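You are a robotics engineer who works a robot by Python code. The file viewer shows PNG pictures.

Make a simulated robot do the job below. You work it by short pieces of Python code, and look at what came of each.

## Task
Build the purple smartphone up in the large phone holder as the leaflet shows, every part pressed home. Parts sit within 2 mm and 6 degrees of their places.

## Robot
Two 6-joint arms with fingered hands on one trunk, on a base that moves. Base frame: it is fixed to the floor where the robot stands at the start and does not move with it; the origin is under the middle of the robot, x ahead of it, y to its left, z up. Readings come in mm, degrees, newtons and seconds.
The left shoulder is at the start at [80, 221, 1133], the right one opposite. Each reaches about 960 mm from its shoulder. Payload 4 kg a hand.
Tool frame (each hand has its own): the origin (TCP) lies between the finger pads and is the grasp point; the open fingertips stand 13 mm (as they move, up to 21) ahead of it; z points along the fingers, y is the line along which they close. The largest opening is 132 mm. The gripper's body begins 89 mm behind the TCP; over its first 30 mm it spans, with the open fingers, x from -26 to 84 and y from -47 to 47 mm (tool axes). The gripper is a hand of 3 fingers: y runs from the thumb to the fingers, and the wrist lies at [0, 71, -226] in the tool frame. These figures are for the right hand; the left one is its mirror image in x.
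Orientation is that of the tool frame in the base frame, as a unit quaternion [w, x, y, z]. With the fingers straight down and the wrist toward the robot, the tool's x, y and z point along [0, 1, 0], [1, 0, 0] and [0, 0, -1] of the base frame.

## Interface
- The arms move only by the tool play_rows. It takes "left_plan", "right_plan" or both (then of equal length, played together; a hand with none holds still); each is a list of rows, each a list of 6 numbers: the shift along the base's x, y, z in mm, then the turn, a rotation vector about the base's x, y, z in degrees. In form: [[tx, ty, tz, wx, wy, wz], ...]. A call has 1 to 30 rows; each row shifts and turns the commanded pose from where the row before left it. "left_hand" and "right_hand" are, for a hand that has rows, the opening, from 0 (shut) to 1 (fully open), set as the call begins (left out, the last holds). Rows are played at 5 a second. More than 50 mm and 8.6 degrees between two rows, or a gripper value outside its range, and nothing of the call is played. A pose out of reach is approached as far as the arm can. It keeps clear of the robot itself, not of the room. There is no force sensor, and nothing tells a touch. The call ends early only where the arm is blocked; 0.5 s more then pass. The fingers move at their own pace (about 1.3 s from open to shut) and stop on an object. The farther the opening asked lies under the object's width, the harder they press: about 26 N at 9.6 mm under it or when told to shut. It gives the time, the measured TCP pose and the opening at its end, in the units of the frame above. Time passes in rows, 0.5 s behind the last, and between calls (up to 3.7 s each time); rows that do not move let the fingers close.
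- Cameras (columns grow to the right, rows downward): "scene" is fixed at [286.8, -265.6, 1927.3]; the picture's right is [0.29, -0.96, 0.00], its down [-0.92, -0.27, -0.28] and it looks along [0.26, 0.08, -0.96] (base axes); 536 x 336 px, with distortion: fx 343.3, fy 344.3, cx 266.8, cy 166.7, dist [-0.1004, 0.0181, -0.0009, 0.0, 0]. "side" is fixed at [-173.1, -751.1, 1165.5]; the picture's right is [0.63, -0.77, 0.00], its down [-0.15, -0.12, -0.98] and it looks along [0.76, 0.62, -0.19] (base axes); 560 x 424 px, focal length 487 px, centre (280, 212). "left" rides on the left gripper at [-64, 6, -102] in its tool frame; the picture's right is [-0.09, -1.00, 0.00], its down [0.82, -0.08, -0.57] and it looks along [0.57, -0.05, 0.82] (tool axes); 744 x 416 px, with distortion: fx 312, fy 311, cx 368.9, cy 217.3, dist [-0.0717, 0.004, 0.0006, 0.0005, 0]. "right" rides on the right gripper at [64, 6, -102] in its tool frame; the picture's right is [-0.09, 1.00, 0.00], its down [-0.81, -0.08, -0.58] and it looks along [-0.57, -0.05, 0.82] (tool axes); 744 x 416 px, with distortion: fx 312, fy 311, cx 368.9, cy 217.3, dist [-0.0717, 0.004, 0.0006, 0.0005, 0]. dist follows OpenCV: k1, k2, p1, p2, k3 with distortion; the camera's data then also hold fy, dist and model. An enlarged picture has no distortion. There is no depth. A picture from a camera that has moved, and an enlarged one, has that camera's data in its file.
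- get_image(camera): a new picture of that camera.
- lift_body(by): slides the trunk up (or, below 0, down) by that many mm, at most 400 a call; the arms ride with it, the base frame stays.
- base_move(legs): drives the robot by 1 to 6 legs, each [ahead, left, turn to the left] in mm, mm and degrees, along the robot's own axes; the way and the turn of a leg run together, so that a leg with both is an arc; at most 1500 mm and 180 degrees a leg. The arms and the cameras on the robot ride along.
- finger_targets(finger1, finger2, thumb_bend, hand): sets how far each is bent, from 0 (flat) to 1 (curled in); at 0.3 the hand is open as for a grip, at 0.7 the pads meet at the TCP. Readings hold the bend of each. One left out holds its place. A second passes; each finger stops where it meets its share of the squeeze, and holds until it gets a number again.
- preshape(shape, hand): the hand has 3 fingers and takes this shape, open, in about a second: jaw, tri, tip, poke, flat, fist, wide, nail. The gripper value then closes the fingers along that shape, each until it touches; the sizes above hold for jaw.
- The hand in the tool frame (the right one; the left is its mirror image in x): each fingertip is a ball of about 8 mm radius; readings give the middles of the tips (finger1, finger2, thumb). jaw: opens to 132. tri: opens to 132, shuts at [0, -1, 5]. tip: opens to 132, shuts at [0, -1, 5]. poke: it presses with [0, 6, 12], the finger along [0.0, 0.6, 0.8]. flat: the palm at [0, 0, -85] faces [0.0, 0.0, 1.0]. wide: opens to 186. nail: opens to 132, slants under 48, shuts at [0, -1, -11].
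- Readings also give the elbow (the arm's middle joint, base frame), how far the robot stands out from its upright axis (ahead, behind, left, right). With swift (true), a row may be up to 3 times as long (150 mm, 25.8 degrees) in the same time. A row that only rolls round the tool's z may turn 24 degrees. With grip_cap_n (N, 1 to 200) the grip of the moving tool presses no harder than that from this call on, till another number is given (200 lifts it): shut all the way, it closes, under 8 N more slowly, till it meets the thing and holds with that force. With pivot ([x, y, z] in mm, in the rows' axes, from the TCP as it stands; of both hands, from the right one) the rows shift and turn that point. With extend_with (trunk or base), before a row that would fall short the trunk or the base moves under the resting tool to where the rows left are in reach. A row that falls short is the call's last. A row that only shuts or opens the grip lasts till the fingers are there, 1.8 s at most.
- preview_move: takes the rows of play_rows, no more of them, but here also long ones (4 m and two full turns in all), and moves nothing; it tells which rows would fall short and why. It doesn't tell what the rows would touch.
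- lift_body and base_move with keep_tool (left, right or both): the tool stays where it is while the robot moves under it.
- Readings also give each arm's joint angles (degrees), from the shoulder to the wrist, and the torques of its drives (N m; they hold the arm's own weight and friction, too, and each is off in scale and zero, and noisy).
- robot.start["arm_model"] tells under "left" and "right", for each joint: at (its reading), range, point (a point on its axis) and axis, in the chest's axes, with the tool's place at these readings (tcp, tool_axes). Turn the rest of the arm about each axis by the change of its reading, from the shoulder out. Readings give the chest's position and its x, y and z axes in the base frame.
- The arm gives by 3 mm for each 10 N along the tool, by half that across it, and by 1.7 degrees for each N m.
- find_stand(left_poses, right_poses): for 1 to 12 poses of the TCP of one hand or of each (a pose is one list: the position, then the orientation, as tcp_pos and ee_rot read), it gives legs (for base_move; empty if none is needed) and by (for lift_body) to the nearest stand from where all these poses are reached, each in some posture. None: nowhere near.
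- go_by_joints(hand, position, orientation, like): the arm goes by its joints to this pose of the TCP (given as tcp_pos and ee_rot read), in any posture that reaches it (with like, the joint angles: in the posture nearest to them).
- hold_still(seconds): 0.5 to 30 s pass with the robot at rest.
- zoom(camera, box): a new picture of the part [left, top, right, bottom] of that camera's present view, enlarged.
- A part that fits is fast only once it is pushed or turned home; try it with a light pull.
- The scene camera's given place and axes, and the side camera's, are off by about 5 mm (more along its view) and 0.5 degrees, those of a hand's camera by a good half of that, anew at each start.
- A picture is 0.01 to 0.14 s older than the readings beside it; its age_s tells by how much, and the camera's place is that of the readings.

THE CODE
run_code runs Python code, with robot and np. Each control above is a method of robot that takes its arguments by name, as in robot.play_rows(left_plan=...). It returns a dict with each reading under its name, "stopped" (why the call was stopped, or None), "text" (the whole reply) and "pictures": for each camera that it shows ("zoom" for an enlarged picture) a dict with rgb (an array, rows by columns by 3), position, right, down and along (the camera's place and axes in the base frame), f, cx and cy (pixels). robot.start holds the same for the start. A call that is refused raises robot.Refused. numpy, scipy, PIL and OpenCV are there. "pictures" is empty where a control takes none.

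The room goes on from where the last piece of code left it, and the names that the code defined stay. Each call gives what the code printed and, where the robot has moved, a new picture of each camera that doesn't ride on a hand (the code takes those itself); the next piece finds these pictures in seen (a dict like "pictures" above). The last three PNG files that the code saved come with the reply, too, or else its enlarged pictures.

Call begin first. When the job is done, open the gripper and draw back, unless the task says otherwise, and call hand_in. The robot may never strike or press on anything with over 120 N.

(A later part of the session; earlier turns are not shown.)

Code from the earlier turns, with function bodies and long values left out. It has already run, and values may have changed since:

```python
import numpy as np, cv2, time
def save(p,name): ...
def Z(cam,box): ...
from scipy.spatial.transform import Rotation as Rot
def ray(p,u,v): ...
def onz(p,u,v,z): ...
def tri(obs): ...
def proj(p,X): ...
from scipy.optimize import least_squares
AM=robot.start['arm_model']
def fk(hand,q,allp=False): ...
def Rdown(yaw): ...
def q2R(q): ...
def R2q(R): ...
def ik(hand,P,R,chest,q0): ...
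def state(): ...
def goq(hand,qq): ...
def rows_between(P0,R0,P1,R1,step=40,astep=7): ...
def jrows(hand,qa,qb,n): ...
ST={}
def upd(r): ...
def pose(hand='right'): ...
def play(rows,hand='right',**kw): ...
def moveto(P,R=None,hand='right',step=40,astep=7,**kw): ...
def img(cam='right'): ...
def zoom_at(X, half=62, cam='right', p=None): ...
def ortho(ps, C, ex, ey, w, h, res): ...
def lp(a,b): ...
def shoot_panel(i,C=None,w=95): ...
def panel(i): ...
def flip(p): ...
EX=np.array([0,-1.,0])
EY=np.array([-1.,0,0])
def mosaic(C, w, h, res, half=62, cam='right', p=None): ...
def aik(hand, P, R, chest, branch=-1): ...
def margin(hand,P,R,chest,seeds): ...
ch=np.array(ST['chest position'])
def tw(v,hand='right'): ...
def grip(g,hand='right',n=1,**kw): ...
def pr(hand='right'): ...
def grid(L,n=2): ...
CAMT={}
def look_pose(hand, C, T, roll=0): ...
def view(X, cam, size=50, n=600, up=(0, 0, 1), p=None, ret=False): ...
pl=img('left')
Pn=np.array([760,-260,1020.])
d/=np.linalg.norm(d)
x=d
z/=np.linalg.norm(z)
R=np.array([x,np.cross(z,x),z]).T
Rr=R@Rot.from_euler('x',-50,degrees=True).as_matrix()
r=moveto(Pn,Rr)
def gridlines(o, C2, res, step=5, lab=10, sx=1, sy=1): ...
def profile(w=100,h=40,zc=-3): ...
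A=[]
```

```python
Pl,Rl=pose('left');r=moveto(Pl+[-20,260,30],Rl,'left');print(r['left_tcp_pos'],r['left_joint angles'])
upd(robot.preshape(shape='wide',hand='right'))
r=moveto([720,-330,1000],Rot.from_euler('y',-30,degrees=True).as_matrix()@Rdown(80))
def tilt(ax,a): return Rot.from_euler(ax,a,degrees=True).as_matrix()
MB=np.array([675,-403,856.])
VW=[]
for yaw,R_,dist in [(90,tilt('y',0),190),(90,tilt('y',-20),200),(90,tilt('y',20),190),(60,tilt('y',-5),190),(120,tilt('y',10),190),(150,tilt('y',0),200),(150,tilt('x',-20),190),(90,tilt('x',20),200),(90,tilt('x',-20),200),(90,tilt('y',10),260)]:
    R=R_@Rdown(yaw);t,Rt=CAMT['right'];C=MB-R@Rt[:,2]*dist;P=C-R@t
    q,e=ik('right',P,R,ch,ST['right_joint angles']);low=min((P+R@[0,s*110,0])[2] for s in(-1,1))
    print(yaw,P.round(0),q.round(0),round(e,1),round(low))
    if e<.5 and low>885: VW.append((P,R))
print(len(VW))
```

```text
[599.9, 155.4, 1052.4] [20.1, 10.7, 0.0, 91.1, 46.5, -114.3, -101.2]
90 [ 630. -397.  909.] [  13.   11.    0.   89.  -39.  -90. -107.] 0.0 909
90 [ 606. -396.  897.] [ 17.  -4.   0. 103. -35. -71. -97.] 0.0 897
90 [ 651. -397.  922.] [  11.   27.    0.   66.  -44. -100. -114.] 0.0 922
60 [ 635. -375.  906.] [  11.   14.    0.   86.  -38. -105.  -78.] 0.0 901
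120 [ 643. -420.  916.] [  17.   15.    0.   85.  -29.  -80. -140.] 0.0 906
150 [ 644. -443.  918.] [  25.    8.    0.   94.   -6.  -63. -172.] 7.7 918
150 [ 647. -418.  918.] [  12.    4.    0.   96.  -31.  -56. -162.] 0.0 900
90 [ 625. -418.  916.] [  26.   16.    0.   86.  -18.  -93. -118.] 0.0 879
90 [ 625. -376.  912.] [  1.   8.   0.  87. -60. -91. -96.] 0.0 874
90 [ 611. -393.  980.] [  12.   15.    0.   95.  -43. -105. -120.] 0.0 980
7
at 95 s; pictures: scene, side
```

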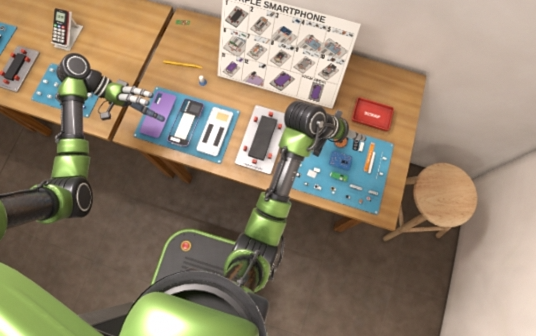

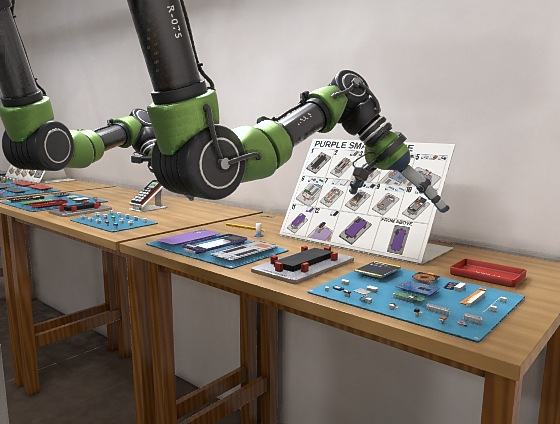

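```python
for h in ('left','right'):
    p=robot.start['pictures'][h];P=np.array(robot.start[h+'_tcp_pos']);R=q2R(robot.start[h+'_ee_rot'])
    CAMT[h]=(R.T@(p['position']-P),R.T@np.array([p['right'],p['down'],p['along']]).T);print(h,CAMT[h][0])
for yaw,R_,dist in [(90,tilt('x',20),235),(90,tilt('x',-20),240),(140,tilt('y',-10),220),(75,tilt('y',-25),230)]:
    R=R_@Rdown(yaw);t,Rt=CAMT['right'];C=MB-R@Rt[:,2]*dist;VW.append((C-R@t,R))
CAL=[]
BT=np.array([735,-285,858.]);GB=np.array([610,-405,856.])
for P,R in VW:
    r=moveto(P,R,step=30,astep=6);r=upd(robot.hold_still(seconds=.6))
    p=img();Pm,Rm=pose()
    CAL.append(dict(P=Pm,R=Rm,p=p,z=[zoom_at(X,half=100,p=p) for X in (MB,BT,GB)]))
    print((Pm-P).round(1),Rot.from_matrix(Rm@R.T).as_rotvec(degrees=True),Rm.T@(p['position']-Pm))
save(grid([ortho(c['z'][0],MB,EX,EY,90,70,0.2) for c in CAL[:9]],3),'a.png')
```

```text
left [ -62.77    5.87 -102.03]
right [  64.44    4.15 -101.11]
[ 0.2 -0.5  1. ] [ 0.    0.11 -0.11] [  64.71    5.37 -101.37]
[-0.5  2.1 -1.3] [ 0.27 -0.04 -0.19] [  64.58    4.53 -102.29]
[ 1.2 -1.8 -0.5] [ 0.15 -0.08  0.21] [  64.75    5.41 -101.82]
[-0.3 -1.1  1.3] [ 0.03  0.24 -0.05] [  64.95    5.58 -102.06]
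[0.6 1.2 0.2] [ 0.13 -0.34 -0.13] [  65.26    3.92 -102.  ]
[-0.8  0.1 -0.9] [0.03 0.07 0.2 ] [  64.87    6.2  -101.63]
[-0.3 -1.8  0.6] [-0.01  0.21 -0.11] [  64.46    5.79 -102.8 ]
[0.2 1.9 0.4] [-0.08 -0.05 -0.36] [  63.62    4.95 -103.46]
[-0.1 -0.   0.3] [-0.15  0.17  0.32] [  63.87    4.45 -102.41]
[ 0.7 -1.4 -0.8] [-0.06  0.35 -0.01] [  65.54    7.   -100.64]
[-0.4  0.4 -0.2] [-0.38  0.   -0.03] [  63.36    6.01 -102.12]
at 125 s; pictures: scene, side, a.png
```

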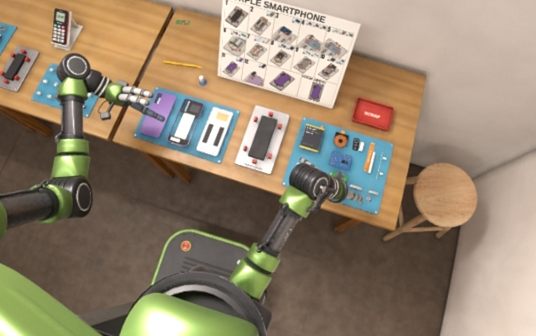

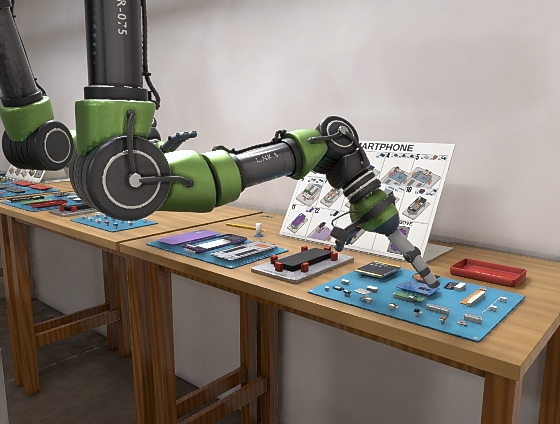

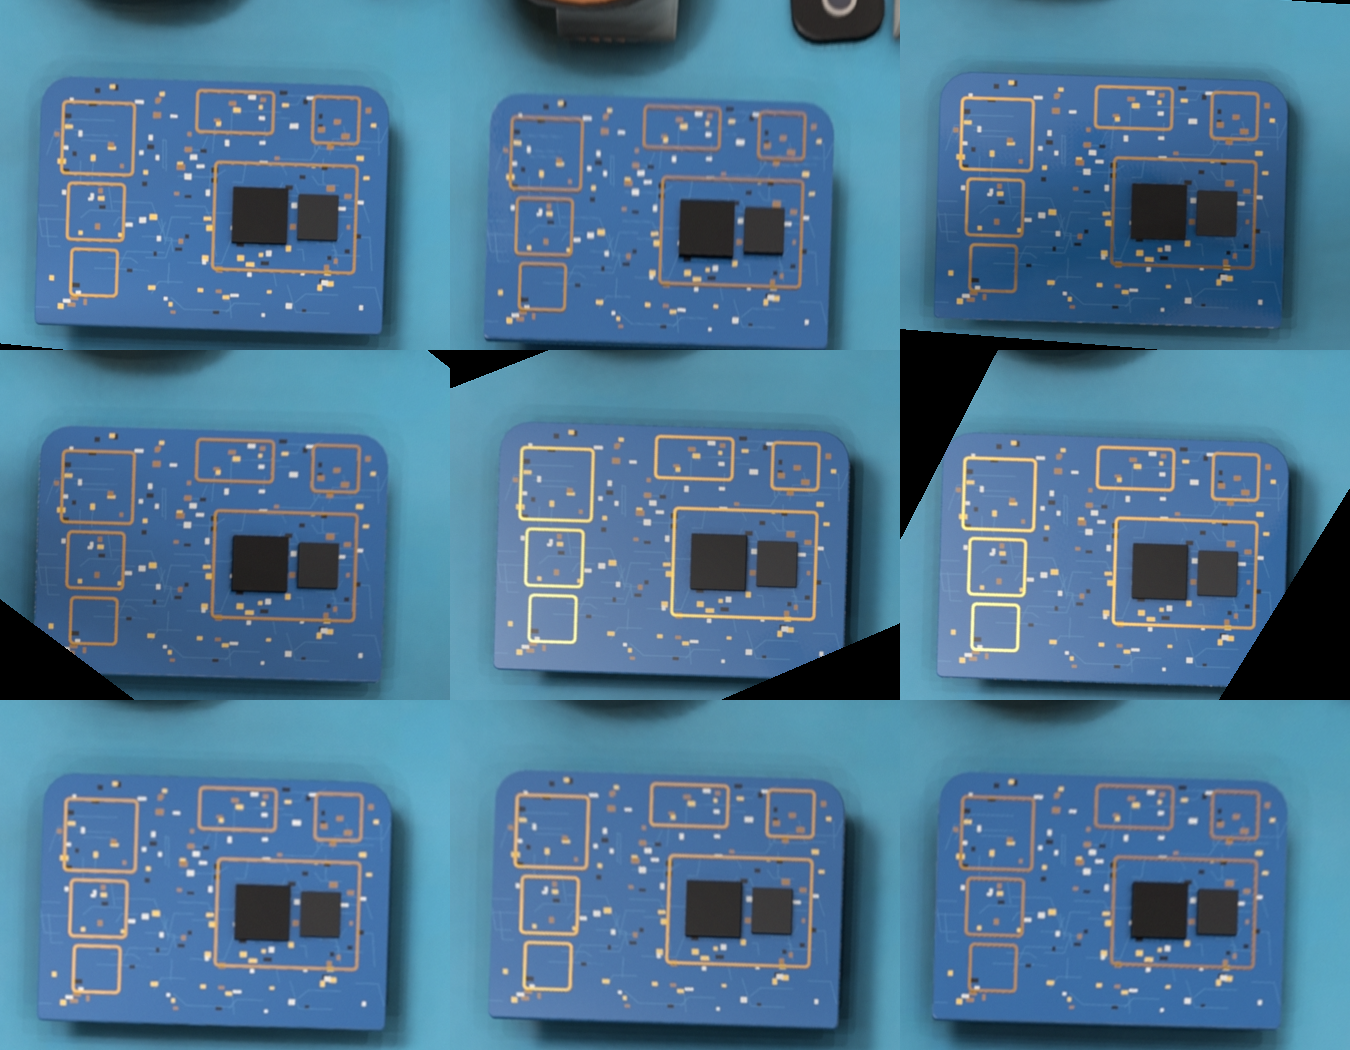

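```python
sift=cv2.SIFT_create(contrastThreshold=0.02)
def gray(o): return cv2.cvtColor(o,cv2.COLOR_RGB2GRAY)
REG=[(MB+[-6,0,0],90,70),(BT+[-5,0,0],80,100),(GB,80,40)]
res=0.12
obs=[];LM=[]
for k,(C,w,h) in enumerate(REG):
    O=[ortho(c['z'][k],C,EX,EY,w,h,res) for c in CAL]
    G=[gray(o) for o in O];F=[sift.detectAndCompute(g,None) for g in G]
    ny,nx=G[0].shape
    pts=cv2.goodFeaturesToTrack(G[0],60,0.03,25,blockSize=9)[:,0]
    tracks={i:[] for i in range(len(pts))}
    for j in range(len(CAL)):
        if F[j][1] is None: continue
        m=[a for a,b in cv2.BFMatcher().knnMatch(F[0][1],F[j][1],k=2) if a.distance<.75*b.distance]
        if len(m)<8: continue
        a=np.float32([F[0][0][x.queryIdx].pt for x in m]);b=np.float32([F[j][0][x.trainIdx].pt for x in m])
        Hm,inl=cv2.estimateAffine2D(a,b,ransacReprojThreshold=3)
        if Hm is None or inl.sum()<8: continue
        Wj=cv2.warpAffine(G[j],Hm,(nx,ny),flags=cv2.INTER_CUBIC|cv2.WARP_INVERSE_MAP)
        for i,(u,v) in enumerate(pts):
            u,v=int(u),int(v);s=22;e=6
            if min(u,v)<s+e or u>nx-s-e-1 or v>ny-s-e-1: continue
            if (Wj[v-s-e:v+s+e+1,u-s-e:u+s+e+1]==0).any() or (G[0][v-s:v+s+1,u-s:u+s+1]==0).any(): continue
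            M=cv2.matchTemplate(Wj[v-s-e:v+s+e+1,u-s-e:u+s+e+1],G[0][v-s:v+s+1,u-s:u+s+1],cv2.TM_CCOEFF_NORMED)
            _,mx,_,(a_,b_)=cv2.minMaxLoc(M)
            if mx<.9 or min(a_,b_)==0 or max(a_,b_)==2*e: continue
            du=a_-e+.5*(M[b_,a_-1]-M[b_,a_+1])/(M[b_,a_-1]-2*mx+M[b_,a_+1]);dv=b_-e+.5*(M[b_-1,a_]-M[b_+1,a_])/(M[b_-1,a_]-2*mx+M[b_+1,a_])
            uu,vv=Hm@[u+du,v+dv,1]
            X=C+EX*(uu-nx/2)*res+EY*(vv-ny/2)*res
            z=CAL[j]['z'][k];uv=proj(z,X);tracks[i].append((j,(uv[0]-z['cx'])/z['f'],(uv[1]-z['cy'])/z['f'],X))
    n=0
    for i,t in tracks.items():
        if len(t)>=6:
            LM.append(t[0][3]);obs+=[(len(LM)-1,j,x,y) for j,x,y,_ in t];n+=1
    print(k,n)
LM=np.array(LM);obs=np.array(obs);li=obs[:,0].astype(int);vi=obs[:,1].astype(int)
def cpose(p): 
    R=np.array([p['right'],p['down'],p['along']]).T;U,_,V=np.linalg.svd(R);return np.array(p['position']),U@V
CP=np.array([cpose(c['p'])[0] for c in CAL]);CR=np.array([cpose(c['p'])[1] for c in CAL]);nv=len(CAL)
def resid(x,sp,sr):
    dt=x[:3];dR=Rot.from_rotvec(x[3:6],degrees=True).as_matrix();e=x[6:6+6*nv].reshape(nv,6);L=x[6+6*nv:].reshape(-1,3)
    Pc=CP+CR@dt+e[:,:3];Rc=Rot.from_rotvec(e[:,3:],degrees=True).as_matrix()@CR@dR
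    d=np.einsum('nji,nj->ni',Rc[vi],L[li]-Pc[vi])
    return np.r_[((d[:,:2]/d[:,2:]-obs[:,2:])*1160/.3).ravel(),(e[:,:3]/sp).ravel(),(e[:,3:]/sr).ravel(),dt/3,x[3:6]/.3]
x0=np.r_[np.zeros(6+6*nv),LM.ravel()]
for sp,sr in ((.5,.15),(.01,.003)):
    s=least_squares(resid,x0,args=(sp,sr),loss='soft_l1',x_scale='jac',max_nfev=40)
    print(s.x[:6],'px rms',np.median(np.abs(s.fun[:2*len(obs)]))*.3*1.48);print(s.x[6:6+6*nv].reshape(nv,6))
    if sp>.1: sol=s
```

```text
0 60
1 54
2 24
[-1.63  0.04  2.54  0.26  0.09 -0.09] px rms 0.045695586354716475
[[ 0.52 -0.11  0.03 -0.01  0.13  0.02]
 [ 0.67 -0.52  0.48  0.01 -0.06 -0.02]
 [ 0.25 -0.15  0.02 -0.03  0.06 -0.08]
 [ 0.25 -0.11 -0.06  0.03 -0.02  0.01]
 [-0.51  1.23 -0.9   0.08 -0.    0.02]
 [-0.15 -0.54  0.73 -0.03 -0.05  0.07]
 [-0.04  0.19 -0.12  0.03 -0.06 -0.01]
 [-0.6  -0.08 -0.82  0.02 -0.06  0.  ]
 [-0.39  0.43 -0.47 -0.01  0.1   0.02]
 [ 0.72 -0.02  1.64  0.01 -0.03 -0.05]
 [-0.61  0.26  0.1   0.01  0.05 -0.  ]]
[-1.08 -0.37 -0.47  0.23 -0.07  0.15] px rms 0.11807602782991894
[[ 0.37 -0.01 -0.35 -0.07  0.01  0.01]
 [ 0.75 -0.43  0.26 -0.04 -0.13 -0.03]
 [ 0.17 -0.22 -0.28 -0.02 -0.   -0.07]
 [ 0.41 -0.26 -0.16  0.   -0.   -0.02]
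 [-0.13  1.28 -0.75  0.09  0.1   0.05]
 [-0.   -0.28  0.29 -0.01  0.    0.08]
 [-0.01  0.01  0.48  0.11 -0.    0.  ]
 [-0.79 -0.13  0.07 -0.   -0.   -0.01]
 [-0.12  0.44 -0.    0.05  0.21  0.  ]
 [ 0.36  0.23  1.38  0.   -0.14 -0.01]
 [-0.65  0.14  0.   -0.    0.    0.03]]
at 125 s; pictures: none, as the robot has not moved
```

```python
x=sol.x;dt=x[:3];dR=Rot.from_rotvec(x[3:6],degrees=True).as_matrix();e=x[6:6+6*nv].reshape(nv,6);L=x[6+6*nv:].reshape(-1,3)
Pc=CP+CR@dt+e[:,:3];Rc=Rot.from_rotvec(e[:,3:],degrees=True).as_matrix()@CR@dR
cmdP=[VW[0][0]];cmdR=[VW[0][1]]
for k in range(1,nv):
    cmdP.append(cmdP[-1]+VW[k][0]-CAL[k-1]['P']);cmdR.append(VW[k][1]@CAL[k-1]['R'].T@cmdR[-1])
cmdP=np.array(cmdP);cmdR=np.array(cmdR);TP=np.array([c['P'] for c in CAL]);TR=np.array([c['R'] for c in CAL])
def handeye(P,R,name,t0,R0):
    def f(y):
        G=Rot.from_rotvec(y[9:12],degrees=True).as_matrix();M=R0@Rot.from_rotvec(y[3:6],degrees=True).as_matrix()
        Pv=((Pc-MB)*(1+y[12]/100))@G.T+MB+y[6:9]
        return np.r_[(P+R@y[:3]-Pv).ravel()/.5,Rot.from_matrix(R@M@np.transpose(G@Rc,(0,2,1))).as_rotvec(degrees=True).ravel()/.1,(y[:3]-t0)/3]
    s=least_squares(f,np.r_[t0,np.zeros(10)]);cov=np.linalg.inv(s.jac.T@s.jac)
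    print(name,s.x,'sd',np.sqrt(np.diag(cov))[[0,1,2,12]]);print(np.c_[s.fun[:3*nv].reshape(-1,3)*.5,s.fun[3*nv:6*nv].reshape(-1,3)*.1].std(0));return s
t0=np.array([64,6,-102.]);R0=CAMT['right'][1];U,_,V=np.linalg.svd(R0);R0=U@V
s1=handeye(TP,TR,'tcp',t0,R0);s2=handeye(cmdP,cmdR,'cmd',t0,R0);s3=handeye(CP,CR,'pic',np.zeros(3),np.eye(3))
print(s2.fun[:3*nv].reshape(-1,3)*.5)
print(np.mean([TR[k].T@(CP[k]-TP[k]) for k in range(nv)],0),Rot.from_matrix(np.array([R0.T@TR[k].T@CR[k] for k in range(nv)])).as_rotvec(degrees=True))
print(L[:60,2].mean(),L[60:114,2].mean(),L[114:,2].mean(),L[:60,2].std())
```

```text
tcp [ 62.36   4.38 -99.06   0.35   0.09  -0.21   0.23   0.9   -0.19  -0.04  -0.02   0.03  -0.46] sd [0.73 0.36 1.12 0.56]
[0.28 0.62 0.45 0.06 0.05 0.06]
cmd [ 61.34   4.13 -97.66   0.27   0.06  -0.19   0.04   1.16  -0.38  -0.14  -0.15   0.2   -1.3 ] sd [0.72 0.36 1.11 0.56]
[0.37 0.33 0.37 0.13 0.08 0.09]
pic [-1.87  0.07  2.97  0.28  0.11 -0.11  0.1  -0.21 -0.26  0.    0.01  0.03 -0.09] sd [0.36 0.38 1.28 0.56]
[0.47 0.48 0.67 0.03 0.06 0.04]
[[ 0.04 -0.06 -0.13]
 [ 0.28 -0.54  0.19]
 [-0.14 -0.2   0.93]
 [ 0.39  0.49 -0.22]
 [-0.28  0.02  0.38]
 [ 0.51  0.15 -0.26]
 [ 0.17  0.54 -0.03]
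 [-0.07 -0.15 -0.34]
 [ 0.33 -0.42 -0.32]
 [-0.58  0.31 -0.25]
 [-0.65 -0.14  0.05]]
[  64.54    5.38 -102.06] [[-0.11  0.12  0.05]
 [ 0.08  0.06 -0.19]
 [ 0.1   0.08 -0.16]
 [ 0.06 -0.07 -0.06]
 [ 0.14 -0.06 -0.14]
 [ 0.15  0.03 -0.03]
 [ 0.21  0.01 -0.1 ]
 [ 0.2  -0.03 -0.16]
 [ 0.08 -0.02 -0.09]
 [ 0.05  0.01  0.02]
 [ 0.09 -0.04 -0.04]]
853.2795925550483 856.8358761541826 853.39652106117 0.04360580388865442
at 125 s; pictures: none, as the robot has not moved
```

```python
MOUNT={'right':(np.array([-1.87,0.07,2.97]),Rot.from_rotvec([.28,.11,-.11],degrees=True).as_matrix())}
def setpose(p,P,R):
    p=dict(p);p['position']=np.array(P);p['right'],p['down'],p['along']=R.T;return p
def corr(p,cam):
    if cam not in MOUNT: return p
    P,R=cpose(p);dt,dR=MOUNT[cam];return setpose(p,P+R@dt,R@dR)
def img(cam='right'): return corr(robot.get_image(camera=cam)['pictures'][cam],cam)
def Z(cam,box): return corr(robot.zoom(camera=cam,box=[int(v) for v in box])['pictures']['zoom'],cam)
for j,c in enumerate(CAL):
    c['z']=[setpose(z,Pc[j],Rc[j]) for z in c['z']];c['p']=setpose(c['p'],Pc[j],Rc[j])
def mkref(ps,C,w,h,res=0.12,mask=None,n=80,mind=20):
    G=gray(ortho(ps,C,EX,EY,w,h,res))
    pts=cv2.goodFeaturesToTrack(G,n,0.02,mind,blockSize=9,mask=mask)[:,0]
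    return dict(G=G,C=np.array(C,float),w=w,h=h,res=res,pts=pts)
def match(ref,z,search=4.0,s=20,thr=.88):
    G0=ref['G'];res=ref['res'];ny,nx=G0.shape;G=gray(ortho(z,ref['C'],EX,EY,ref['w'],ref['h'],res));out=[];e=int(search/res)
    Gp=np.pad(G,e+s)
    for u,v in ref['pts'].astype(int):
        if min(u,v)<s or u>nx-s-1 or v>ny-s-1: continue
        T=G0[v-s:v+s+1,u-s:u+s+1]
        if (T==0).any(): continue
        M=cv2.matchTemplate(Gp[v:v+2*(s+e)+1,u:u+2*(s+e)+1],T,cv2.TM_CCOEFF_NORMED)
        _,mx,_,(a,b)=cv2.minMaxLoc(M)
        if mx<thr or min(a,b)==0 or max(a,b)==2*e: continue
        du=a-e+.5*(M[b,a-1]-M[b,a+1])/(M[b,a-1]-2*mx+M[b,a+1]);dv=b-e+.5*(M[b-1,a]-M[b+1,a])/(M[b-1,a]-2*mx+M[b+1,a])
        X0=ref['C']+EX*(u-nx/2)*res+EY*(v-ny/2)*res;out.append((X0,X0+(EX*du+EY*dv)*res))
    return out
def locate(pairs,verbose=True,sp=1.0,sr=.06):
    # pairs: list of (ref, zoom) all at one rest pose; returns camera pose
    P0,R0=cpose(pairs[0][1]);P,R=P0,R0
    for it,search in enumerate((4.,1.)):
        M=sum([match(ref,setpose(z,P,R),search) for ref,z in pairs],[])
        if len(M)<3: print('locate failed',len(M));return P0,R0
        A=np.array([m[0] for m in M]);B=np.array([m[1] for m in M])
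        k=np.linalg.norm(B-A-np.median(B-A,0),axis=1)<(1.0,.4)[it];A,B=A[k],B[k]
        d=(B-P)@R;xy=d[:,:2]/d[:,2:]
        def f(y):
            dd=(A-P0-y[:3])@(Rot.from_rotvec(y[3:],degrees=True).as_matrix()@R0)
            return np.r_[((dd[:,:2]/dd[:,2:]-xy)*dd[:,2:]/.04).ravel(),y[:3]/sp,y[3:]/sr]
        s=least_squares(f,np.zeros(6),loss='soft_l1');P=P0+s.x[:3];R=Rot.from_rotvec(s.x[3:],degrees=True).as_matrix()@R0
    if verbose: print('loc n',len(A),s.x,'res',round(np.median(np.abs(s.fun[:-6]))*.06,3))
    return P,R
REF={'mb':mkref(CAL[0]['z'][0],[667,-400,853.28],74,54)}
R0c=Rot.from_matrix(np.array([TR[k].T@CR[k] for k in range(nv)])).mean().as_matrix()
TC={'right':(np.array([62.4,4.3,-99.2]),R0c@MOUNT['right'][1])}
def cam2tool(P,R,hand='right'):
    t,Rt=TC[hand];Rr=R@Rt.T;return P-Rr@t,Rr
r=moveto([665,-400,900],Rdown(90))
last=None
for d in ([0,0,0],[.5,0,0],[.5,0,0],[-.5,0,0],[0,.5,0],[0,.5,0],[0,-.5,0],[0,0,-.5],[0,0,-.5],[0,0,.5],[0,0,0],[-3,3,-3]):
    play([list(map(float,d))+[0,0,0]]);p=img();z=zoom_at([667,-400,853],half=120,p=p)
    P,R=cam2tool(*locate([(REF['mb'],z)],False))
    print(d,P-last if last is not None else P,'read-vis',pose()[0]-P,'pic-vis',cam2tool(*cpose(z))[0]-P,Rot.from_matrix(R@Rdown(90).T).as_rotvec(degrees=True));last=P
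```

```text
[0, 0, 0] [ 664.92 -400.1   900.97] read-vis [ 0.58  0.6  -0.47] pic-vis [ 0.66 -0.02 -1.24] [ 0.28  0.05 -0.1 ]
[0.5, 0, 0] [ 0.23 -0.02  0.03] read-vis [ 0.05  0.62 -0.3 ] pic-vis [ 0.08 -0.01 -1.04] [ 0.27  0.02 -0.1 ]
[0.5, 0, 0] [ 0.35 -0.08  0.23] read-vis [-0.    0.1  -1.23] pic-vis [ 0.61 -0.03 -1.08] [ 0.27  0.03 -0.12]
[-0.5, 0, 0] [ 0.37  0.03 -0.03] read-vis [-0.27  0.17 -1.2 ] pic-vis [-0.46 -0.11 -0.2 ] [ 0.32  0.01 -0.11]
[0, 0.5, 0] [ 0.08 -0.03  0.02] read-vis [-0.25  0.2  -1.22] pic-vis [-0.43 -0.19 -0.21] [ 0.31 -0.01 -0.11]
[0, 0.5, 0] [-0.02  0.23 -0.22] read-vis [ 0.47  0.97 -0.1 ] pic-vis [-0.91 -1.   -0.59] [ 0.29 -0.02 -0.13]
[0, -0.5, 0] [-0.26  0.74  0.  ] read-vis [0.53 0.73 0.3 ] pic-vis [-0.87 -1.23 -0.2 ] [ 0.3  -0.01 -0.11]
[0, 0, -0.5] [ 0.05 -0.49 -0.32] read-vis [0.58 0.63 0.02] pic-vis [-0.73 -1.33 -0.5 ] [ 0.29  0.01 -0.1 ]
[0, 0, -0.5] [ 0.05 -0.17 -0.36] read-vis [0.62 0.69 0.27] pic-vis [-0.77 -1.27 -0.23] [ 0.29 -0.   -0.11]
[0, 0, 0.5] [-0.01  0.01  0.  ] read-vis [0.63 0.79 0.27] pic-vis [-0.77 -1.18 -0.23] [ 0.3  -0.   -0.11]
[0, 0, 0] [-0.01  0.02  0.01] read-vis [0.64 0.76 0.26] pic-vis [-0.76 -1.2  -0.24] [ 0.29 -0.   -0.11]
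[-3, 3, -3] [-2.55  2.3  -2.18] read-vis [-0.71  0.26 -1.06] pic-vis [-0.75 -0.88 -1.39] [ 0.31  0.01 -0.13]
at 131 s; pictures: scene, side, 315_zoom.png, 318_zoom.png, 321_zoom.png
```

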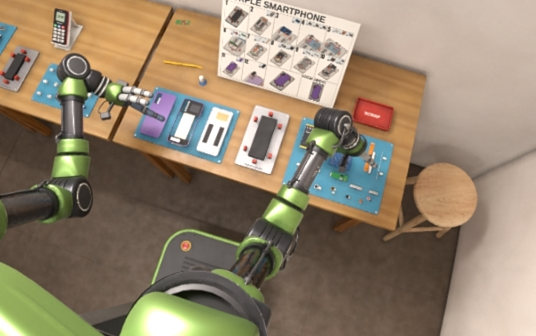

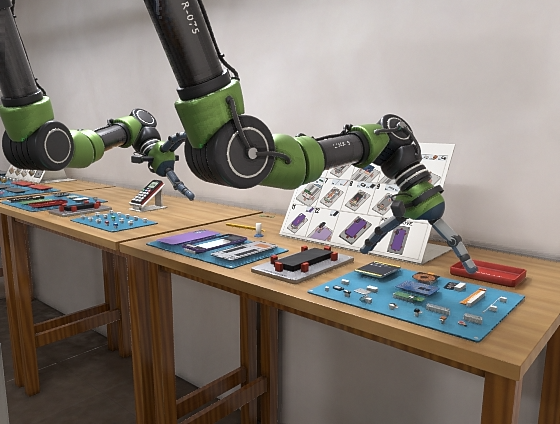

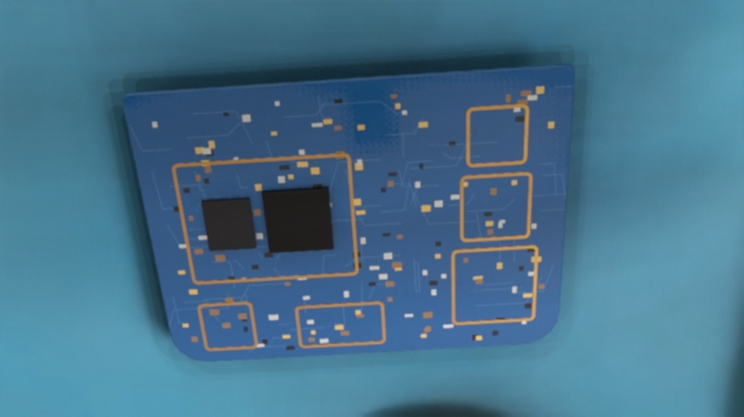

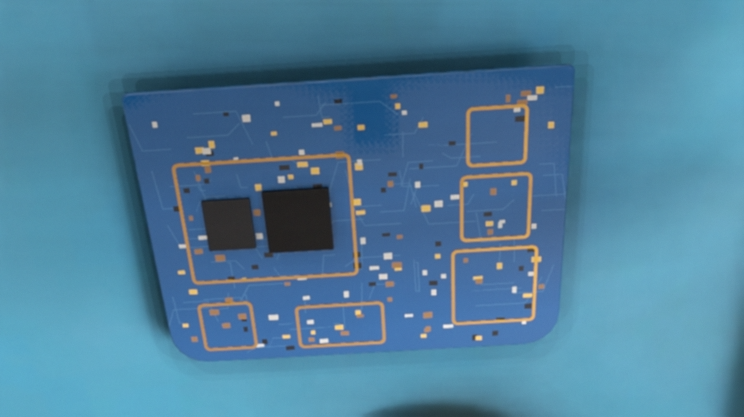

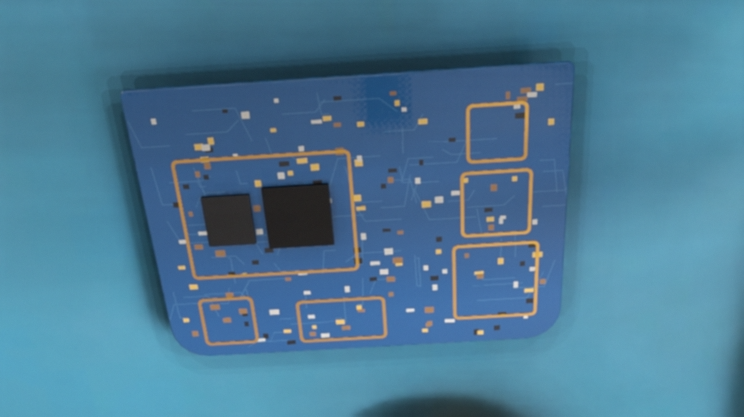

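```python
EST={'right':(P.copy(),R.copy()),'left':pose('left')}
def play(rows,hand='right',**kw):
    r=None
    for i in range(0,len(rows),30):
        rr=[[float(v) for v in x] for x in rows[i:i+30]]
        r=upd(robot.play_rows(**{hand+'_plan':rr},**kw))
        P,R=EST[hand]
        for x in rr: P=P+x[:3];R=Rot.from_rotvec(x[3:],degrees=True).as_matrix()@R
        EST[hand]=(P,R)
        if r['stopped']: print('STOPPED',r['stopped']);EST[hand]=pose(hand);break
    return r
ZR=[[0]*6]
def go(P=None,R=None,hand='right',step=30,astep=6,settle=3,blend=True,**kw):
    P0,R0=EST[hand]
    if R is None: R=R0
    if P is None: P=P0
    far=np.linalg.norm(np.array(P)-P0)>40
    r=play(rows_between(P0,R0,P,R,step,astep)+ZR*settle,hand,**kw)
    Pm,Rm=pose(hand);Pe,Re=EST[hand];w=Rot.from_matrix(Rm@Re.T).as_rotvec(degrees=True)
    if np.linalg.norm(Pm-Pe)>3 or np.linalg.norm(w)>1: print('off by',Pm-Pe,w,ST[hand+'_joint angles'])
    if blend and far: EST[hand]=(Pe+.3*(Pm-Pe),Rot.from_rotvec(.6*w,degrees=True).as_matrix()@Re)
    return r
def rel(d,hand='right',**kw): return go(EST[hand][0]+np.array(d,float),None,hand,**kw)
def moveto(P,R=None,hand='right',**kw): return go(P,R,hand,**kw)
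last=None
for d in ([0,0,0],[.5,0,0],[-.5,0,0],[0,.5,0],[0,-.5,0],[0,0,-.5],[0,0,.5],[-3,3,-3],[.2,-.2,0]):
    rel(d,settle=4);p=img();z=zoom_at([667,-400,853],half=120,p=p)
    P,R=cam2tool(*locate([(REF['mb'],z)],False))
    print(d,P-last if last is not None else P,EST['right'][0]-P);last=P
EST['right']=(P,R)
go([640,-300,930],Rdown(90));go([650,-135,930],Rdown(90));go([640,60,930],Rdown(95));print(ST['right_joint angles'])
p=img();save(flip(p),'a.png')
```

```text
[0, 0, 0] [ 662.72 -396.91  897.57] [ 0.48 -0.65  0.58]
[0.5, 0, 0] [0.   0.   0.03] [ 0.98 -0.65  0.55]
[-0.5, 0, 0] [-0.    0.01 -0.  ] [ 0.49 -0.67  0.55]
[0, 0.5, 0] [-0.26  0.7   0.2 ] [ 0.75 -0.87  0.35]
[0, -0.5, 0] [ 0.05 -0.39 -0.73] [ 0.7  -0.98  1.08]
[0, 0, -0.5] [-0.05  0.03 -0.03] [ 0.75 -1.01  0.61]
[0, 0, 0.5] [0.   0.01 0.  ] [ 0.75 -1.02  1.11]
[-3, 3, -3] [-2.71  2.87 -2.6 ] [ 0.46 -0.89  0.71]
[0.2, -0.2, 0] [-0.09  0.5   0.14] [ 0.75 -1.59  0.57]
off by [  2.9 -17.   -1.4] [ 0.  -0.  -0.3] [-36.9, 28.0, 0.0, 68.6, -37.0, -115.2, -68.4]
[-36.9, 28.0, 0.0, 68.6, -37.0, -115.2, -68.4]
at 147 s; pictures: scene, side, a.png
```

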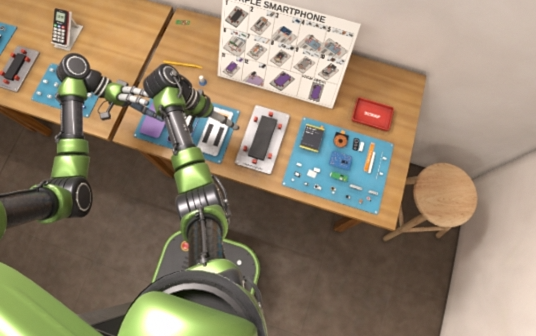

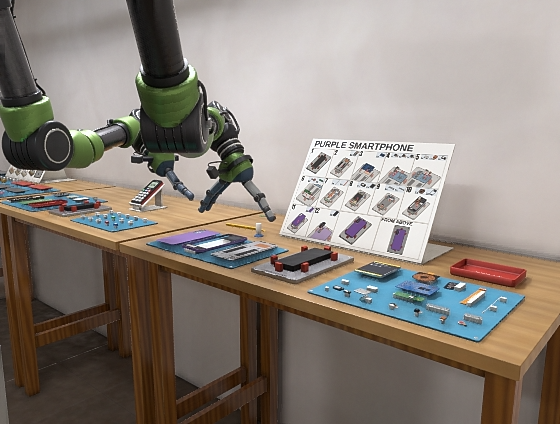

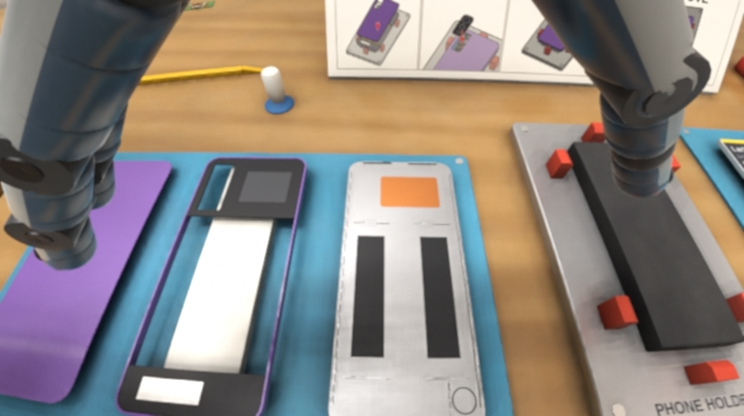

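```python
EST['right']=pose()
def reach(P,R,hand='right'):
    q,e=ik(hand,np.array(P,float),R,np.array(ST['chest position']),ST[hand+'_joint angles']);m=AM[hand]['range']
    return (min([min(q[i]-m[i][0],m[i][1]-q[i]) for i in (0,1,4,5,6)]+[q[3]-18]) if e<.5 else -e),q
def go(P=None,R=None,hand='right',step=30,astep=6,settle=3,blend=True,**kw):
    P0,R0=EST[hand]
    if R is None: R=R0
    if P is None: P=P0
    P=np.array(P,float);dist=np.linalg.norm(P-P0);w=Rot.from_matrix(R@R0.T).as_rotvec(degrees=True);far=dist>40 or np.linalg.norm(w)>15
    if dist>8 or np.linalg.norm(w)>2:
        for t in ((.33,.66,1) if far else (1,)):
            m,q=reach(P0+(P-P0)*t,Rot.from_rotvec(w*t,degrees=True).as_matrix()@R0,hand)
            if m<.7: raise Exception('out of reach %s %s %s'%(t,m,q.round(0)))
    r=play(rows_between(P0,R0,P,R,step,astep)+ZR*settle,hand,**kw)
    Pm,Rm=pose(hand);Pe,Re=EST[hand];w=Rot.from_matrix(Rm@Re.T).as_rotvec(degrees=True)
    if blend and far: EST[hand]=(Pe+.3*(Pm-Pe),Rot.from_rotvec(.6*w,degrees=True).as_matrix()@Re)
    if np.linalg.norm(Pm-Pe)>3 or np.linalg.norm(w)>1:
        print('off by',Pm-Pe,w,ST[hand+'_joint angles'])
        if blend and np.linalg.norm(Pm-Pe)>5: EST[hand]=(Pm,Rm)
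    return r
def visible(p,X,m=20):
    u,v=proj(p,X);H,Wd=p['rgb'].shape[:2];return m<u<Wd-m and m<v<H-m
def track(views,C,w,h,res=.15,n=50,search=5,thr=.88,ref=0):
    C=np.array(C,float);R_=mkref(views[ref],C,w,h,res,n=n,mind=14);T={}
    for j,zs in enumerate(views):
        for X0,X in match(R_,zs,search,s=16,thr=thr):
            P,R=cpose(zs[0]);d=(X-P)@R;T.setdefault(tuple(X0),[]).append((j,d[0]/d[2],d[1]/d[2]))
    return [(np.array(k),t) for k,t in T.items() if len(t)>=min(3,len(views))]
def ba(views,TRK,fixed=(),sp=.55,sr=.06):
    from scipy.sparse import lil_matrix
    nv=len(views);L0=[];ob=[];grp=[]
    for g,T in TRK.items():
        for X,t in T: L0.append(X);grp.append(g);ob+=[(len(L0)-1,)+o for o in t]
    L0=np.array(L0);ob=np.array(ob);li=ob[:,0].astype(int);vi=ob[:,1].astype(int);grp=np.array(grp);fx=np.isin(grp,fixed)
    CP=np.array([cpose(v[0])[0] for v in views]);CR=np.array([cpose(v[0])[1] for v in views])
    def un(x):
        e=x[:6*nv].reshape(nv,6);return CP+e[:,:3],Rot.from_rotvec(e[:,3:],degrees=True).as_matrix()@CR,L0+x[6*nv:].reshape(-1,3),e
    def f(x):
        P,R,L,e=un(x);d=np.einsum('nji,nj->ni',R[vi],L[li]-P[vi])
        return np.r_[((d[:,:2]/d[:,2:]-ob[:,2:])*200/.04).ravel(),(e[:,:3]/sp).ravel(),(e[:,3:]/sr).ravel(),((L-L0)/np.where(fx,.05,20)[:,None]).ravel()]
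    s=least_squares(f,np.zeros(6*nv+L0.size),loss='soft_l1',x_scale='jac',max_nfev=30);P,R,L,e=un(s.x)
    rr=np.abs(s.fun[:2*len(ob)]).reshape(-1,2).max(1);bad=np.zeros(len(L0));np.maximum.at(bad,li,rr)
    print('res',np.median(rr)*.04);print(e)
    for g in TRK:
        k=(grp==g)&(bad<4)
        if k.any(): print(g,k.sum(),'z',np.percentile(L[k,2],[10,30,50,70,90]))
    return [[setpose(z,P[j],R[j]) for z in v] for j,v in enumerate(views)],L,grp,bad
V2=[]
for P,R in [([625,-30,900],Rdown(100)),([610,20,905],tilt('y',-10)@Rdown(100)),([690,0,915],tilt('y',12)@Rdown(110)),([650,-60,915],tilt('y',5)@Rdown(90)),([630,-135,915],Rdown(90)),([690,-135,925],tilt('y',10)@Rdown(90)),([640,-200,915],Rdown(90))]:
    m,q=reach(P,R);print(P,round(m),q.round(0))
```

```text
[625, -30, 900] 6 [ -32.   18.    0.   79.  -39. -109.  -77.]
[610, 20, 905] 6 [ -40.   15.    0.   82.  -42. -109.  -66.]
[690, 0, 915] 13 [ -29.   37.    0.   51.  -35. -102.  -89.]
[650, -60, 915] 0 [ -26.   24.    0.   72.  -37. -115.  -76.]
[630, -135, 915] 4 [ -20.   13.    0.   88.  -40. -111.  -82.]
[690, -135, 925] 4 [ -16.   29.    0.   65.  -39. -111.  -86.]
[640, -200, 915] 9 [ -11.   12.    0.   90.  -41. -106.  -89.]
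at 147 s; pictures: none, as the robot has not moved
```

```python
CHX=np.array([645,42,853.]);HOL=np.array([668,-135,853.])
go([640,20,915],Rdown(100))
for P,R in [([625,-30,900],Rdown(100)),([610,20,905],tilt('y',-10)@Rdown(100)),([690,0,915],tilt('y',12)@Rdown(110)),([650,-60,905],tilt('y',5)@Rdown(98)),([630,-135,915],Rdown(90)),([690,-135,925],tilt('y',10)@Rdown(95)),([640,-200,915],Rdown(90))]:
    go(P,R);p=img();zs=[]
    for X in (CHX+[-45,0,0],CHX+[45,0,0],HOL+[-70,0,0],HOL+[60,0,0],[600,-290,848],[735,-285,857]):
        if visible(p,X,40): zs.append(zoom_at(X,half=130,p=p))
    V2.append(zs);print(len(zs),end=' ')
save(np.hstack([gridlines(ortho(V2[0],CHX,EX,EY,100,180,.2),(CHX[1],CHX[0]),.2,10,20,-1,-1),gridlines(ortho(V2[4],HOL,EX,EY,130,230,.2),(HOL[1],HOL[0]),.2,10,20,-1,-1)[125:1025]]),'a.png')
```

```text
off by [-1.6 -1.5  2.9] [-0.01  0.11 -0.13] [-31.7, 17.3, 0.0, 80.3, -39.3, -109.6, -77.8]
4 4 2 5 5 3 4
at 158 s; pictures: scene, side, a.png
```

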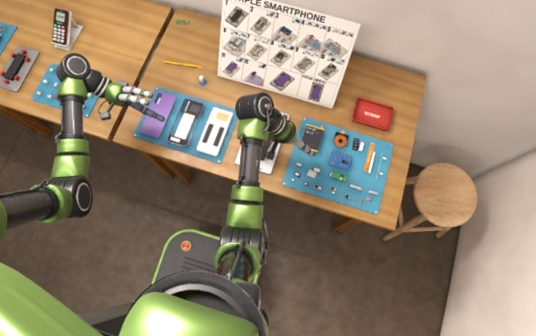

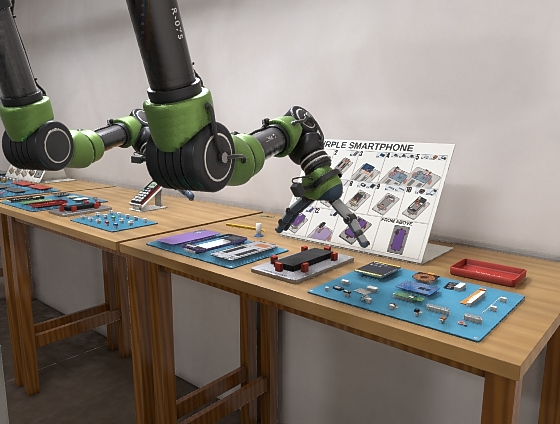

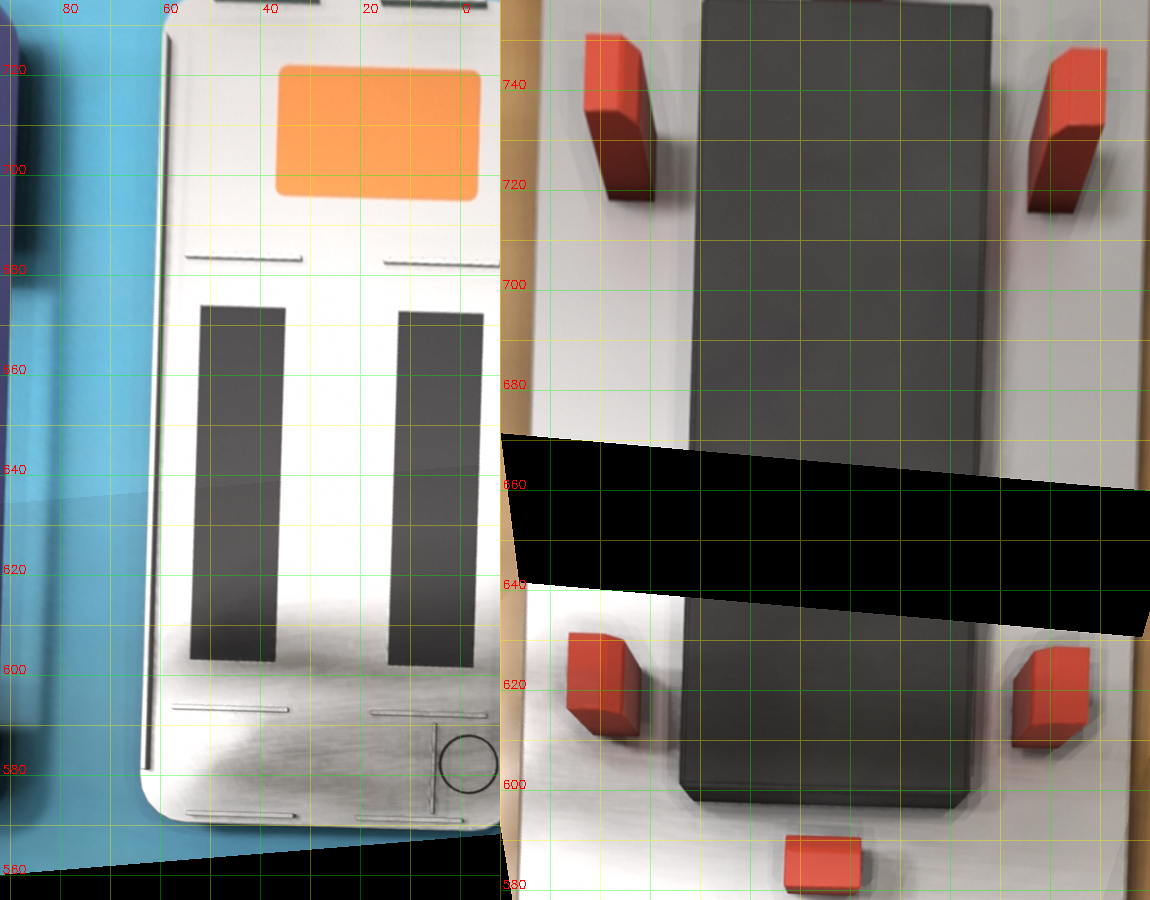

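```python
REF['bat']=mkref(CAL[0]['z'][1],[735,-290,856.84],60,60,res=.15,n=40)
Tb={}
for j,zs in enumerate(V2):
    for X0,X in match(REF['bat'],zs,4,s=16):
        P,R=cpose(zs[0]);d=(X-P)@R;Tb.setdefault(tuple(X0),[]).append((j,d[0]/d[2],d[1]/d[2]))
TRK={'bat':[(np.array(k),t) for k,t in Tb.items()],
 'chas':track(V2,[654,24,855],70,160,n=40,thr=.85),
 'text':track(V2,[567,-135,853],118,20,n=25,ref=4,thr=.85),
 'padn':track(V2,[598,-135,865],70,16,n=4,ref=4,thr=.8),
 'padf':track(V2,[746,-137,865],70,16,n=4,ref=4,thr=.8)}
print({k:len(v) for k,v in TRK.items()})
TRK={k:v for k,v in TRK.items() if v}
V2c,L2,g2,bad2=ba(V2,TRK,fixed=('bat',))
for g in ('padn','padf','chas'): print(g,np.c_[L2[g2==g],bad2[g2==g]])
```

```text
{'bat': 39, 'chas': 21, 'text': 8, 'padn': 2, 'padf': 4}
res 0.060529238022244414
[[-0.13  0.04  0.07  0.03  0.02 -0.04]
 [ 0.3  -0.08  0.4  -0.06 -0.03 -0.02]
 [-0.39 -0.03 -0.67  0.04  0.05 -0.06]
 [ 0.32  0.64 -0.3   0.15 -0.03  0.18]
 [ 0.25 -0.01  0.06  0.02 -0.04  0.39]
 [ 0.19  0.64 -0.63  0.   -0.02  0.16]
 [ 0.26  0.45 -0.19  0.09 -0.07  0.42]]
bat 34 z [856.84 856.85 856.86 856.87 856.89]
chas 2 z [854.82 854.84 854.86 854.87 854.89]
padn [[ 599.06 -107.59  865.26  130.15]
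 [ 596.05 -110.1   865.28  186.29]]
padf [[ 746.78 -130.43  864.27  108.25]
 [ 744.71 -111.82  865.23   28.08]
 [ 743.79 -164.33  865.12   17.52]
 [ 744.74 -143.26  864.73   55.51]]
chas [[670.75  11.5  855.42  45.2 ]
 [671.29  34.68 855.43  41.73]
 [671.82  50.53 855.41  35.33]
 [670.27  -4.45 855.48  42.39]
 [603.02  52.46 855.12   6.3 ]
 [681.16  31.26 855.48  50.46]
 [601.88  13.51 854.9    1.25]
 [601.49  -2.64 854.81   3.94]
 [680.19  -7.9  855.35  48.37]
 [602.43  36.56 855.07   4.01]
 [680.44  14.66 855.59  47.82]
 [681.91  53.61 855.28   9.15]
 [584.69   3.5  855.34   5.26]
 [585.97  -5.71 854.74   7.13]
 [577.52   1.84 854.66   6.68]
 [580.27   4.11 854.76   6.37]
 [582.44   4.38 854.97   4.09]
 [578.2   -6.3  854.61   8.75]
 [587.49  -3.29 854.71   7.35]
 [586.15   1.83 854.68   7.27]
 [582.96  -7.43 854.76  12.95]]
at 158 s; pictures: none, as the robot has not moved
```

```python
for v in V2:
    print([ (np.array(z['position'])-v[0]['position']).round(2).tolist() for z in v[1:]],[round(z['f']) for z in v])
save(np.hstack([ortho(V2c[j],[654,24,855],EX,EY,90,180,.25) for j in (0,1,2,3)]),'a.png')
```

```text
[[0.0, 0.0, 0.0], [0.0, 0.0, 0.0], [0.0, 0.0, 0.0]] [791, 843, 721, 810]
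[[0.0, 0.0, 0.0], [0.0, 0.0, 0.0], [0.0, 0.0, 0.0]] [843, 867, 708, 772]
[[0.0, 0.0, 0.0]] [860, 737]
[[0.0, 0.0, 0.0], [0.0, 0.0, 0.0], [0.0, 0.0, 0.0], [0.0, 0.0, 0.0]] [703, 814, 757, 836, 736]
[[0.0, 0.0, 0.0], [0.0, 0.0, 0.0], [0.0, 0.0, 0.0], [0.0, 0.0, 0.0]] [744, 833, 866, 716, 789]
[[0.0, 0.0, 0.0], [0.0, 0.0, 0.0]] [732, 873, 763]
[[0.0, 0.0, 0.0], [0.0, 0.0, 0.0], [0.0, 0.0, 0.0]] [769, 849, 753, 844]
at 158 s; pictures: a.png
```

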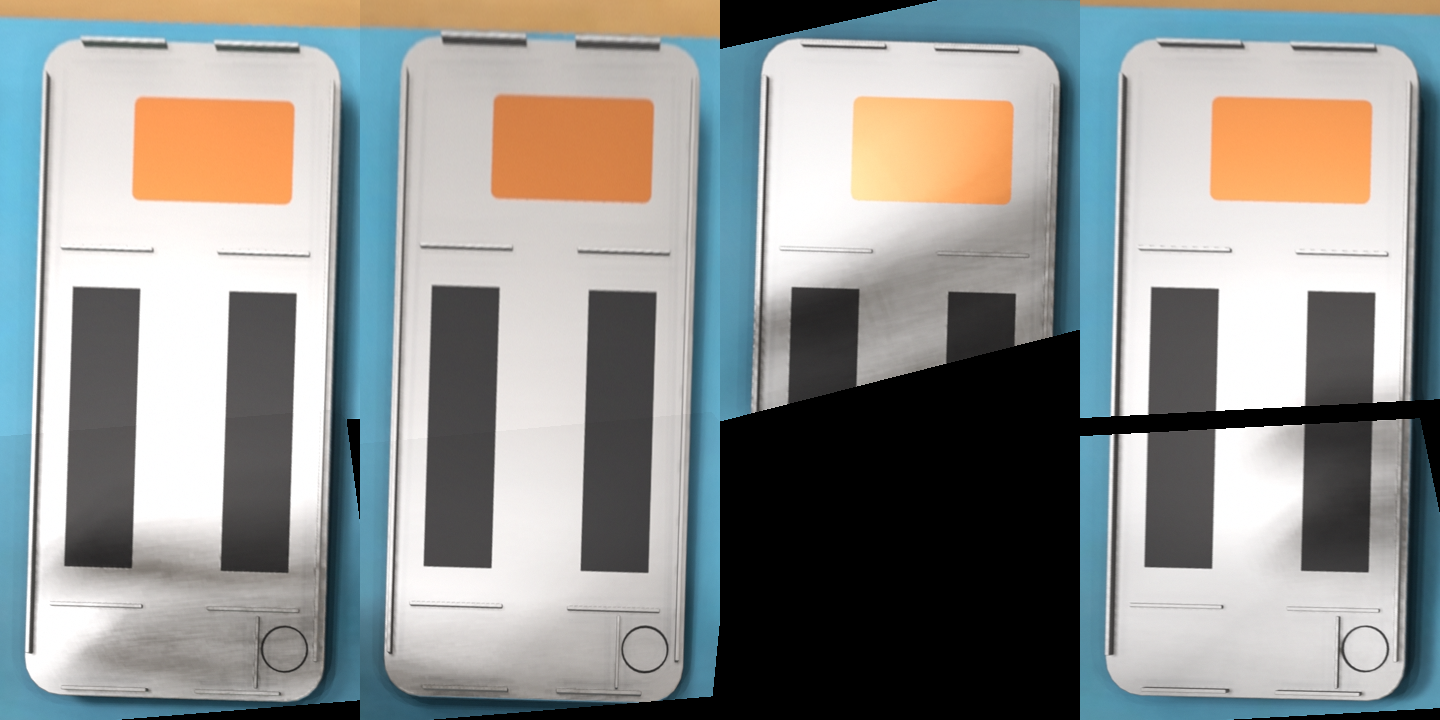

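```python
def ba(views,TRK,fixed=(),sp=.55,sr=.06,verbose=True):
    nv=len(views);L0=[];ob=[];grp=[]
    for g,T in TRK.items():
        for X,t in T: L0.append(X);grp.append(g);ob+=[(len(L0)-1,)+tuple(o) for o in t]
    L0=np.array(L0);ob=np.array(ob);li=ob[:,0].astype(int);vi=ob[:,1].astype(int);grp=np.array(grp);fx=np.isin(grp,fixed)
    CP=np.array([cpose(v[0])[0] for v in views]);CR=np.array([cpose(v[0])[1] for v in views]);wt=np.ones(len(ob))
    def un(x):
        e=x[:6*nv].reshape(nv,6);return CP+e[:,:3],Rot.from_rotvec(e[:,3:],degrees=True).as_matrix()@CR,L0+x[6*nv:].reshape(-1,3),e
    def rs(x):
        P,R,L,e=un(x);d=np.einsum('nji,nj->ni',R[vi],L[li]-P[vi]);return (d[:,:2]/d[:,2:]-ob[:,2:])*200,L,e
    def f(x):
        r,L,e=rs(x);return np.r_[(r*wt[:,None]).ravel(),(e[:,:3]/sp).ravel(),(e[:,3:]/sr).ravel(),((L-L0)/np.where(fx,.05,4)[:,None]).ravel()]
    x=np.zeros(6*nv+L0.size)
    for sg in (1.5,.8,.4,.2,.1,.07,.06):
        r=np.linalg.norm(rs(x)[0],axis=1);wt=1/(sg*(1+(r/(1.5*sg))**2))
        x=least_squares(f,x,x_scale='jac',max_nfev=4).x
    P,R,L,e=un(x);r=np.linalg.norm(rs(x)[0],axis=1);good=np.bincount(li,r<.2,len(L0))
    if verbose:
        print('res',np.median(r));print(e)
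        for g in TRK:
            k=(grp==g)&(good>=min(3,nv))
            if k.any(): print(g,k.sum(),'z',np.percentile(L[k,2],[10,30,50,70,90]))
    return [[setpose(z,P[j],R[j]) for z in v] for j,v in enumerate(views)],L,grp,good
TRK['text']=track(V2,[567,-135,852],118,24,n=25,ref=4,thr=.8)
V2c,L2,g2,gd2=ba(V2,TRK,fixed=('bat',))
print(np.c_[L2[g2=='text'],gd2[g2=='text']])
def og(ps,C,w,h,res,step=5,lab=10): return gridlines(ortho(ps,C,EX,EY,w,h,res),(C[1],C[0]),res,step,lab,-1,-1)
save(np.vstack([og(V2c[5],[730,-135,865],120,70,.1),og(V2c[4],[600,-135,865],120,70,.1)]),'a.png')
save(np.vstack([og(V2c[2],[715,23,855],90,45,.1),og(V2c[0],[588,25,855],90,45,.1)]),'b.png')
```

```text
res 0.026715849266179523
[[ 0.34  0.97  0.    0.1  -0.08  0.07]
 [ 1.4   0.63  0.15 -0.07 -0.02  0.06]
 [-0.36  0.88 -0.34  0.02  0.01  0.  ]
 [ 0.57  2.35 -0.05  0.04  0.01  0.02]
 [ 1.27  1.2  -0.03  0.02 -0.04  0.05]
 [ 0.28  1.47  0.01  0.02 -0.01  0.05]
 [ 1.07  1.49 -0.3   0.06 -0.03  0.13]]
bat 34 z [856.82 856.84 856.85 856.85 856.85]
chas 19 z [856.05 856.09 856.14 856.27 856.52]
text 8 z [851.68 851.71 851.73 851.76 851.77]
padf 2 z [864.65 864.69 864.73 864.77 864.81]
[[ 573.77 -101.46  851.77    3.  ]
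 [ 573.77 -106.86  851.77    3.  ]
 [ 573.78 -110.31  851.77    3.  ]
 [ 573.34 -118.57  851.73    3.  ]
 [ 573.19 -124.44  851.72    3.  ]
 [ 572.91 -144.11  851.68    3.  ]
 [ 573.19 -132.09  851.71    3.  ]
 [ 573.05 -135.7   851.68    3.  ]]
at 158 s; pictures: a.png, b.png
```

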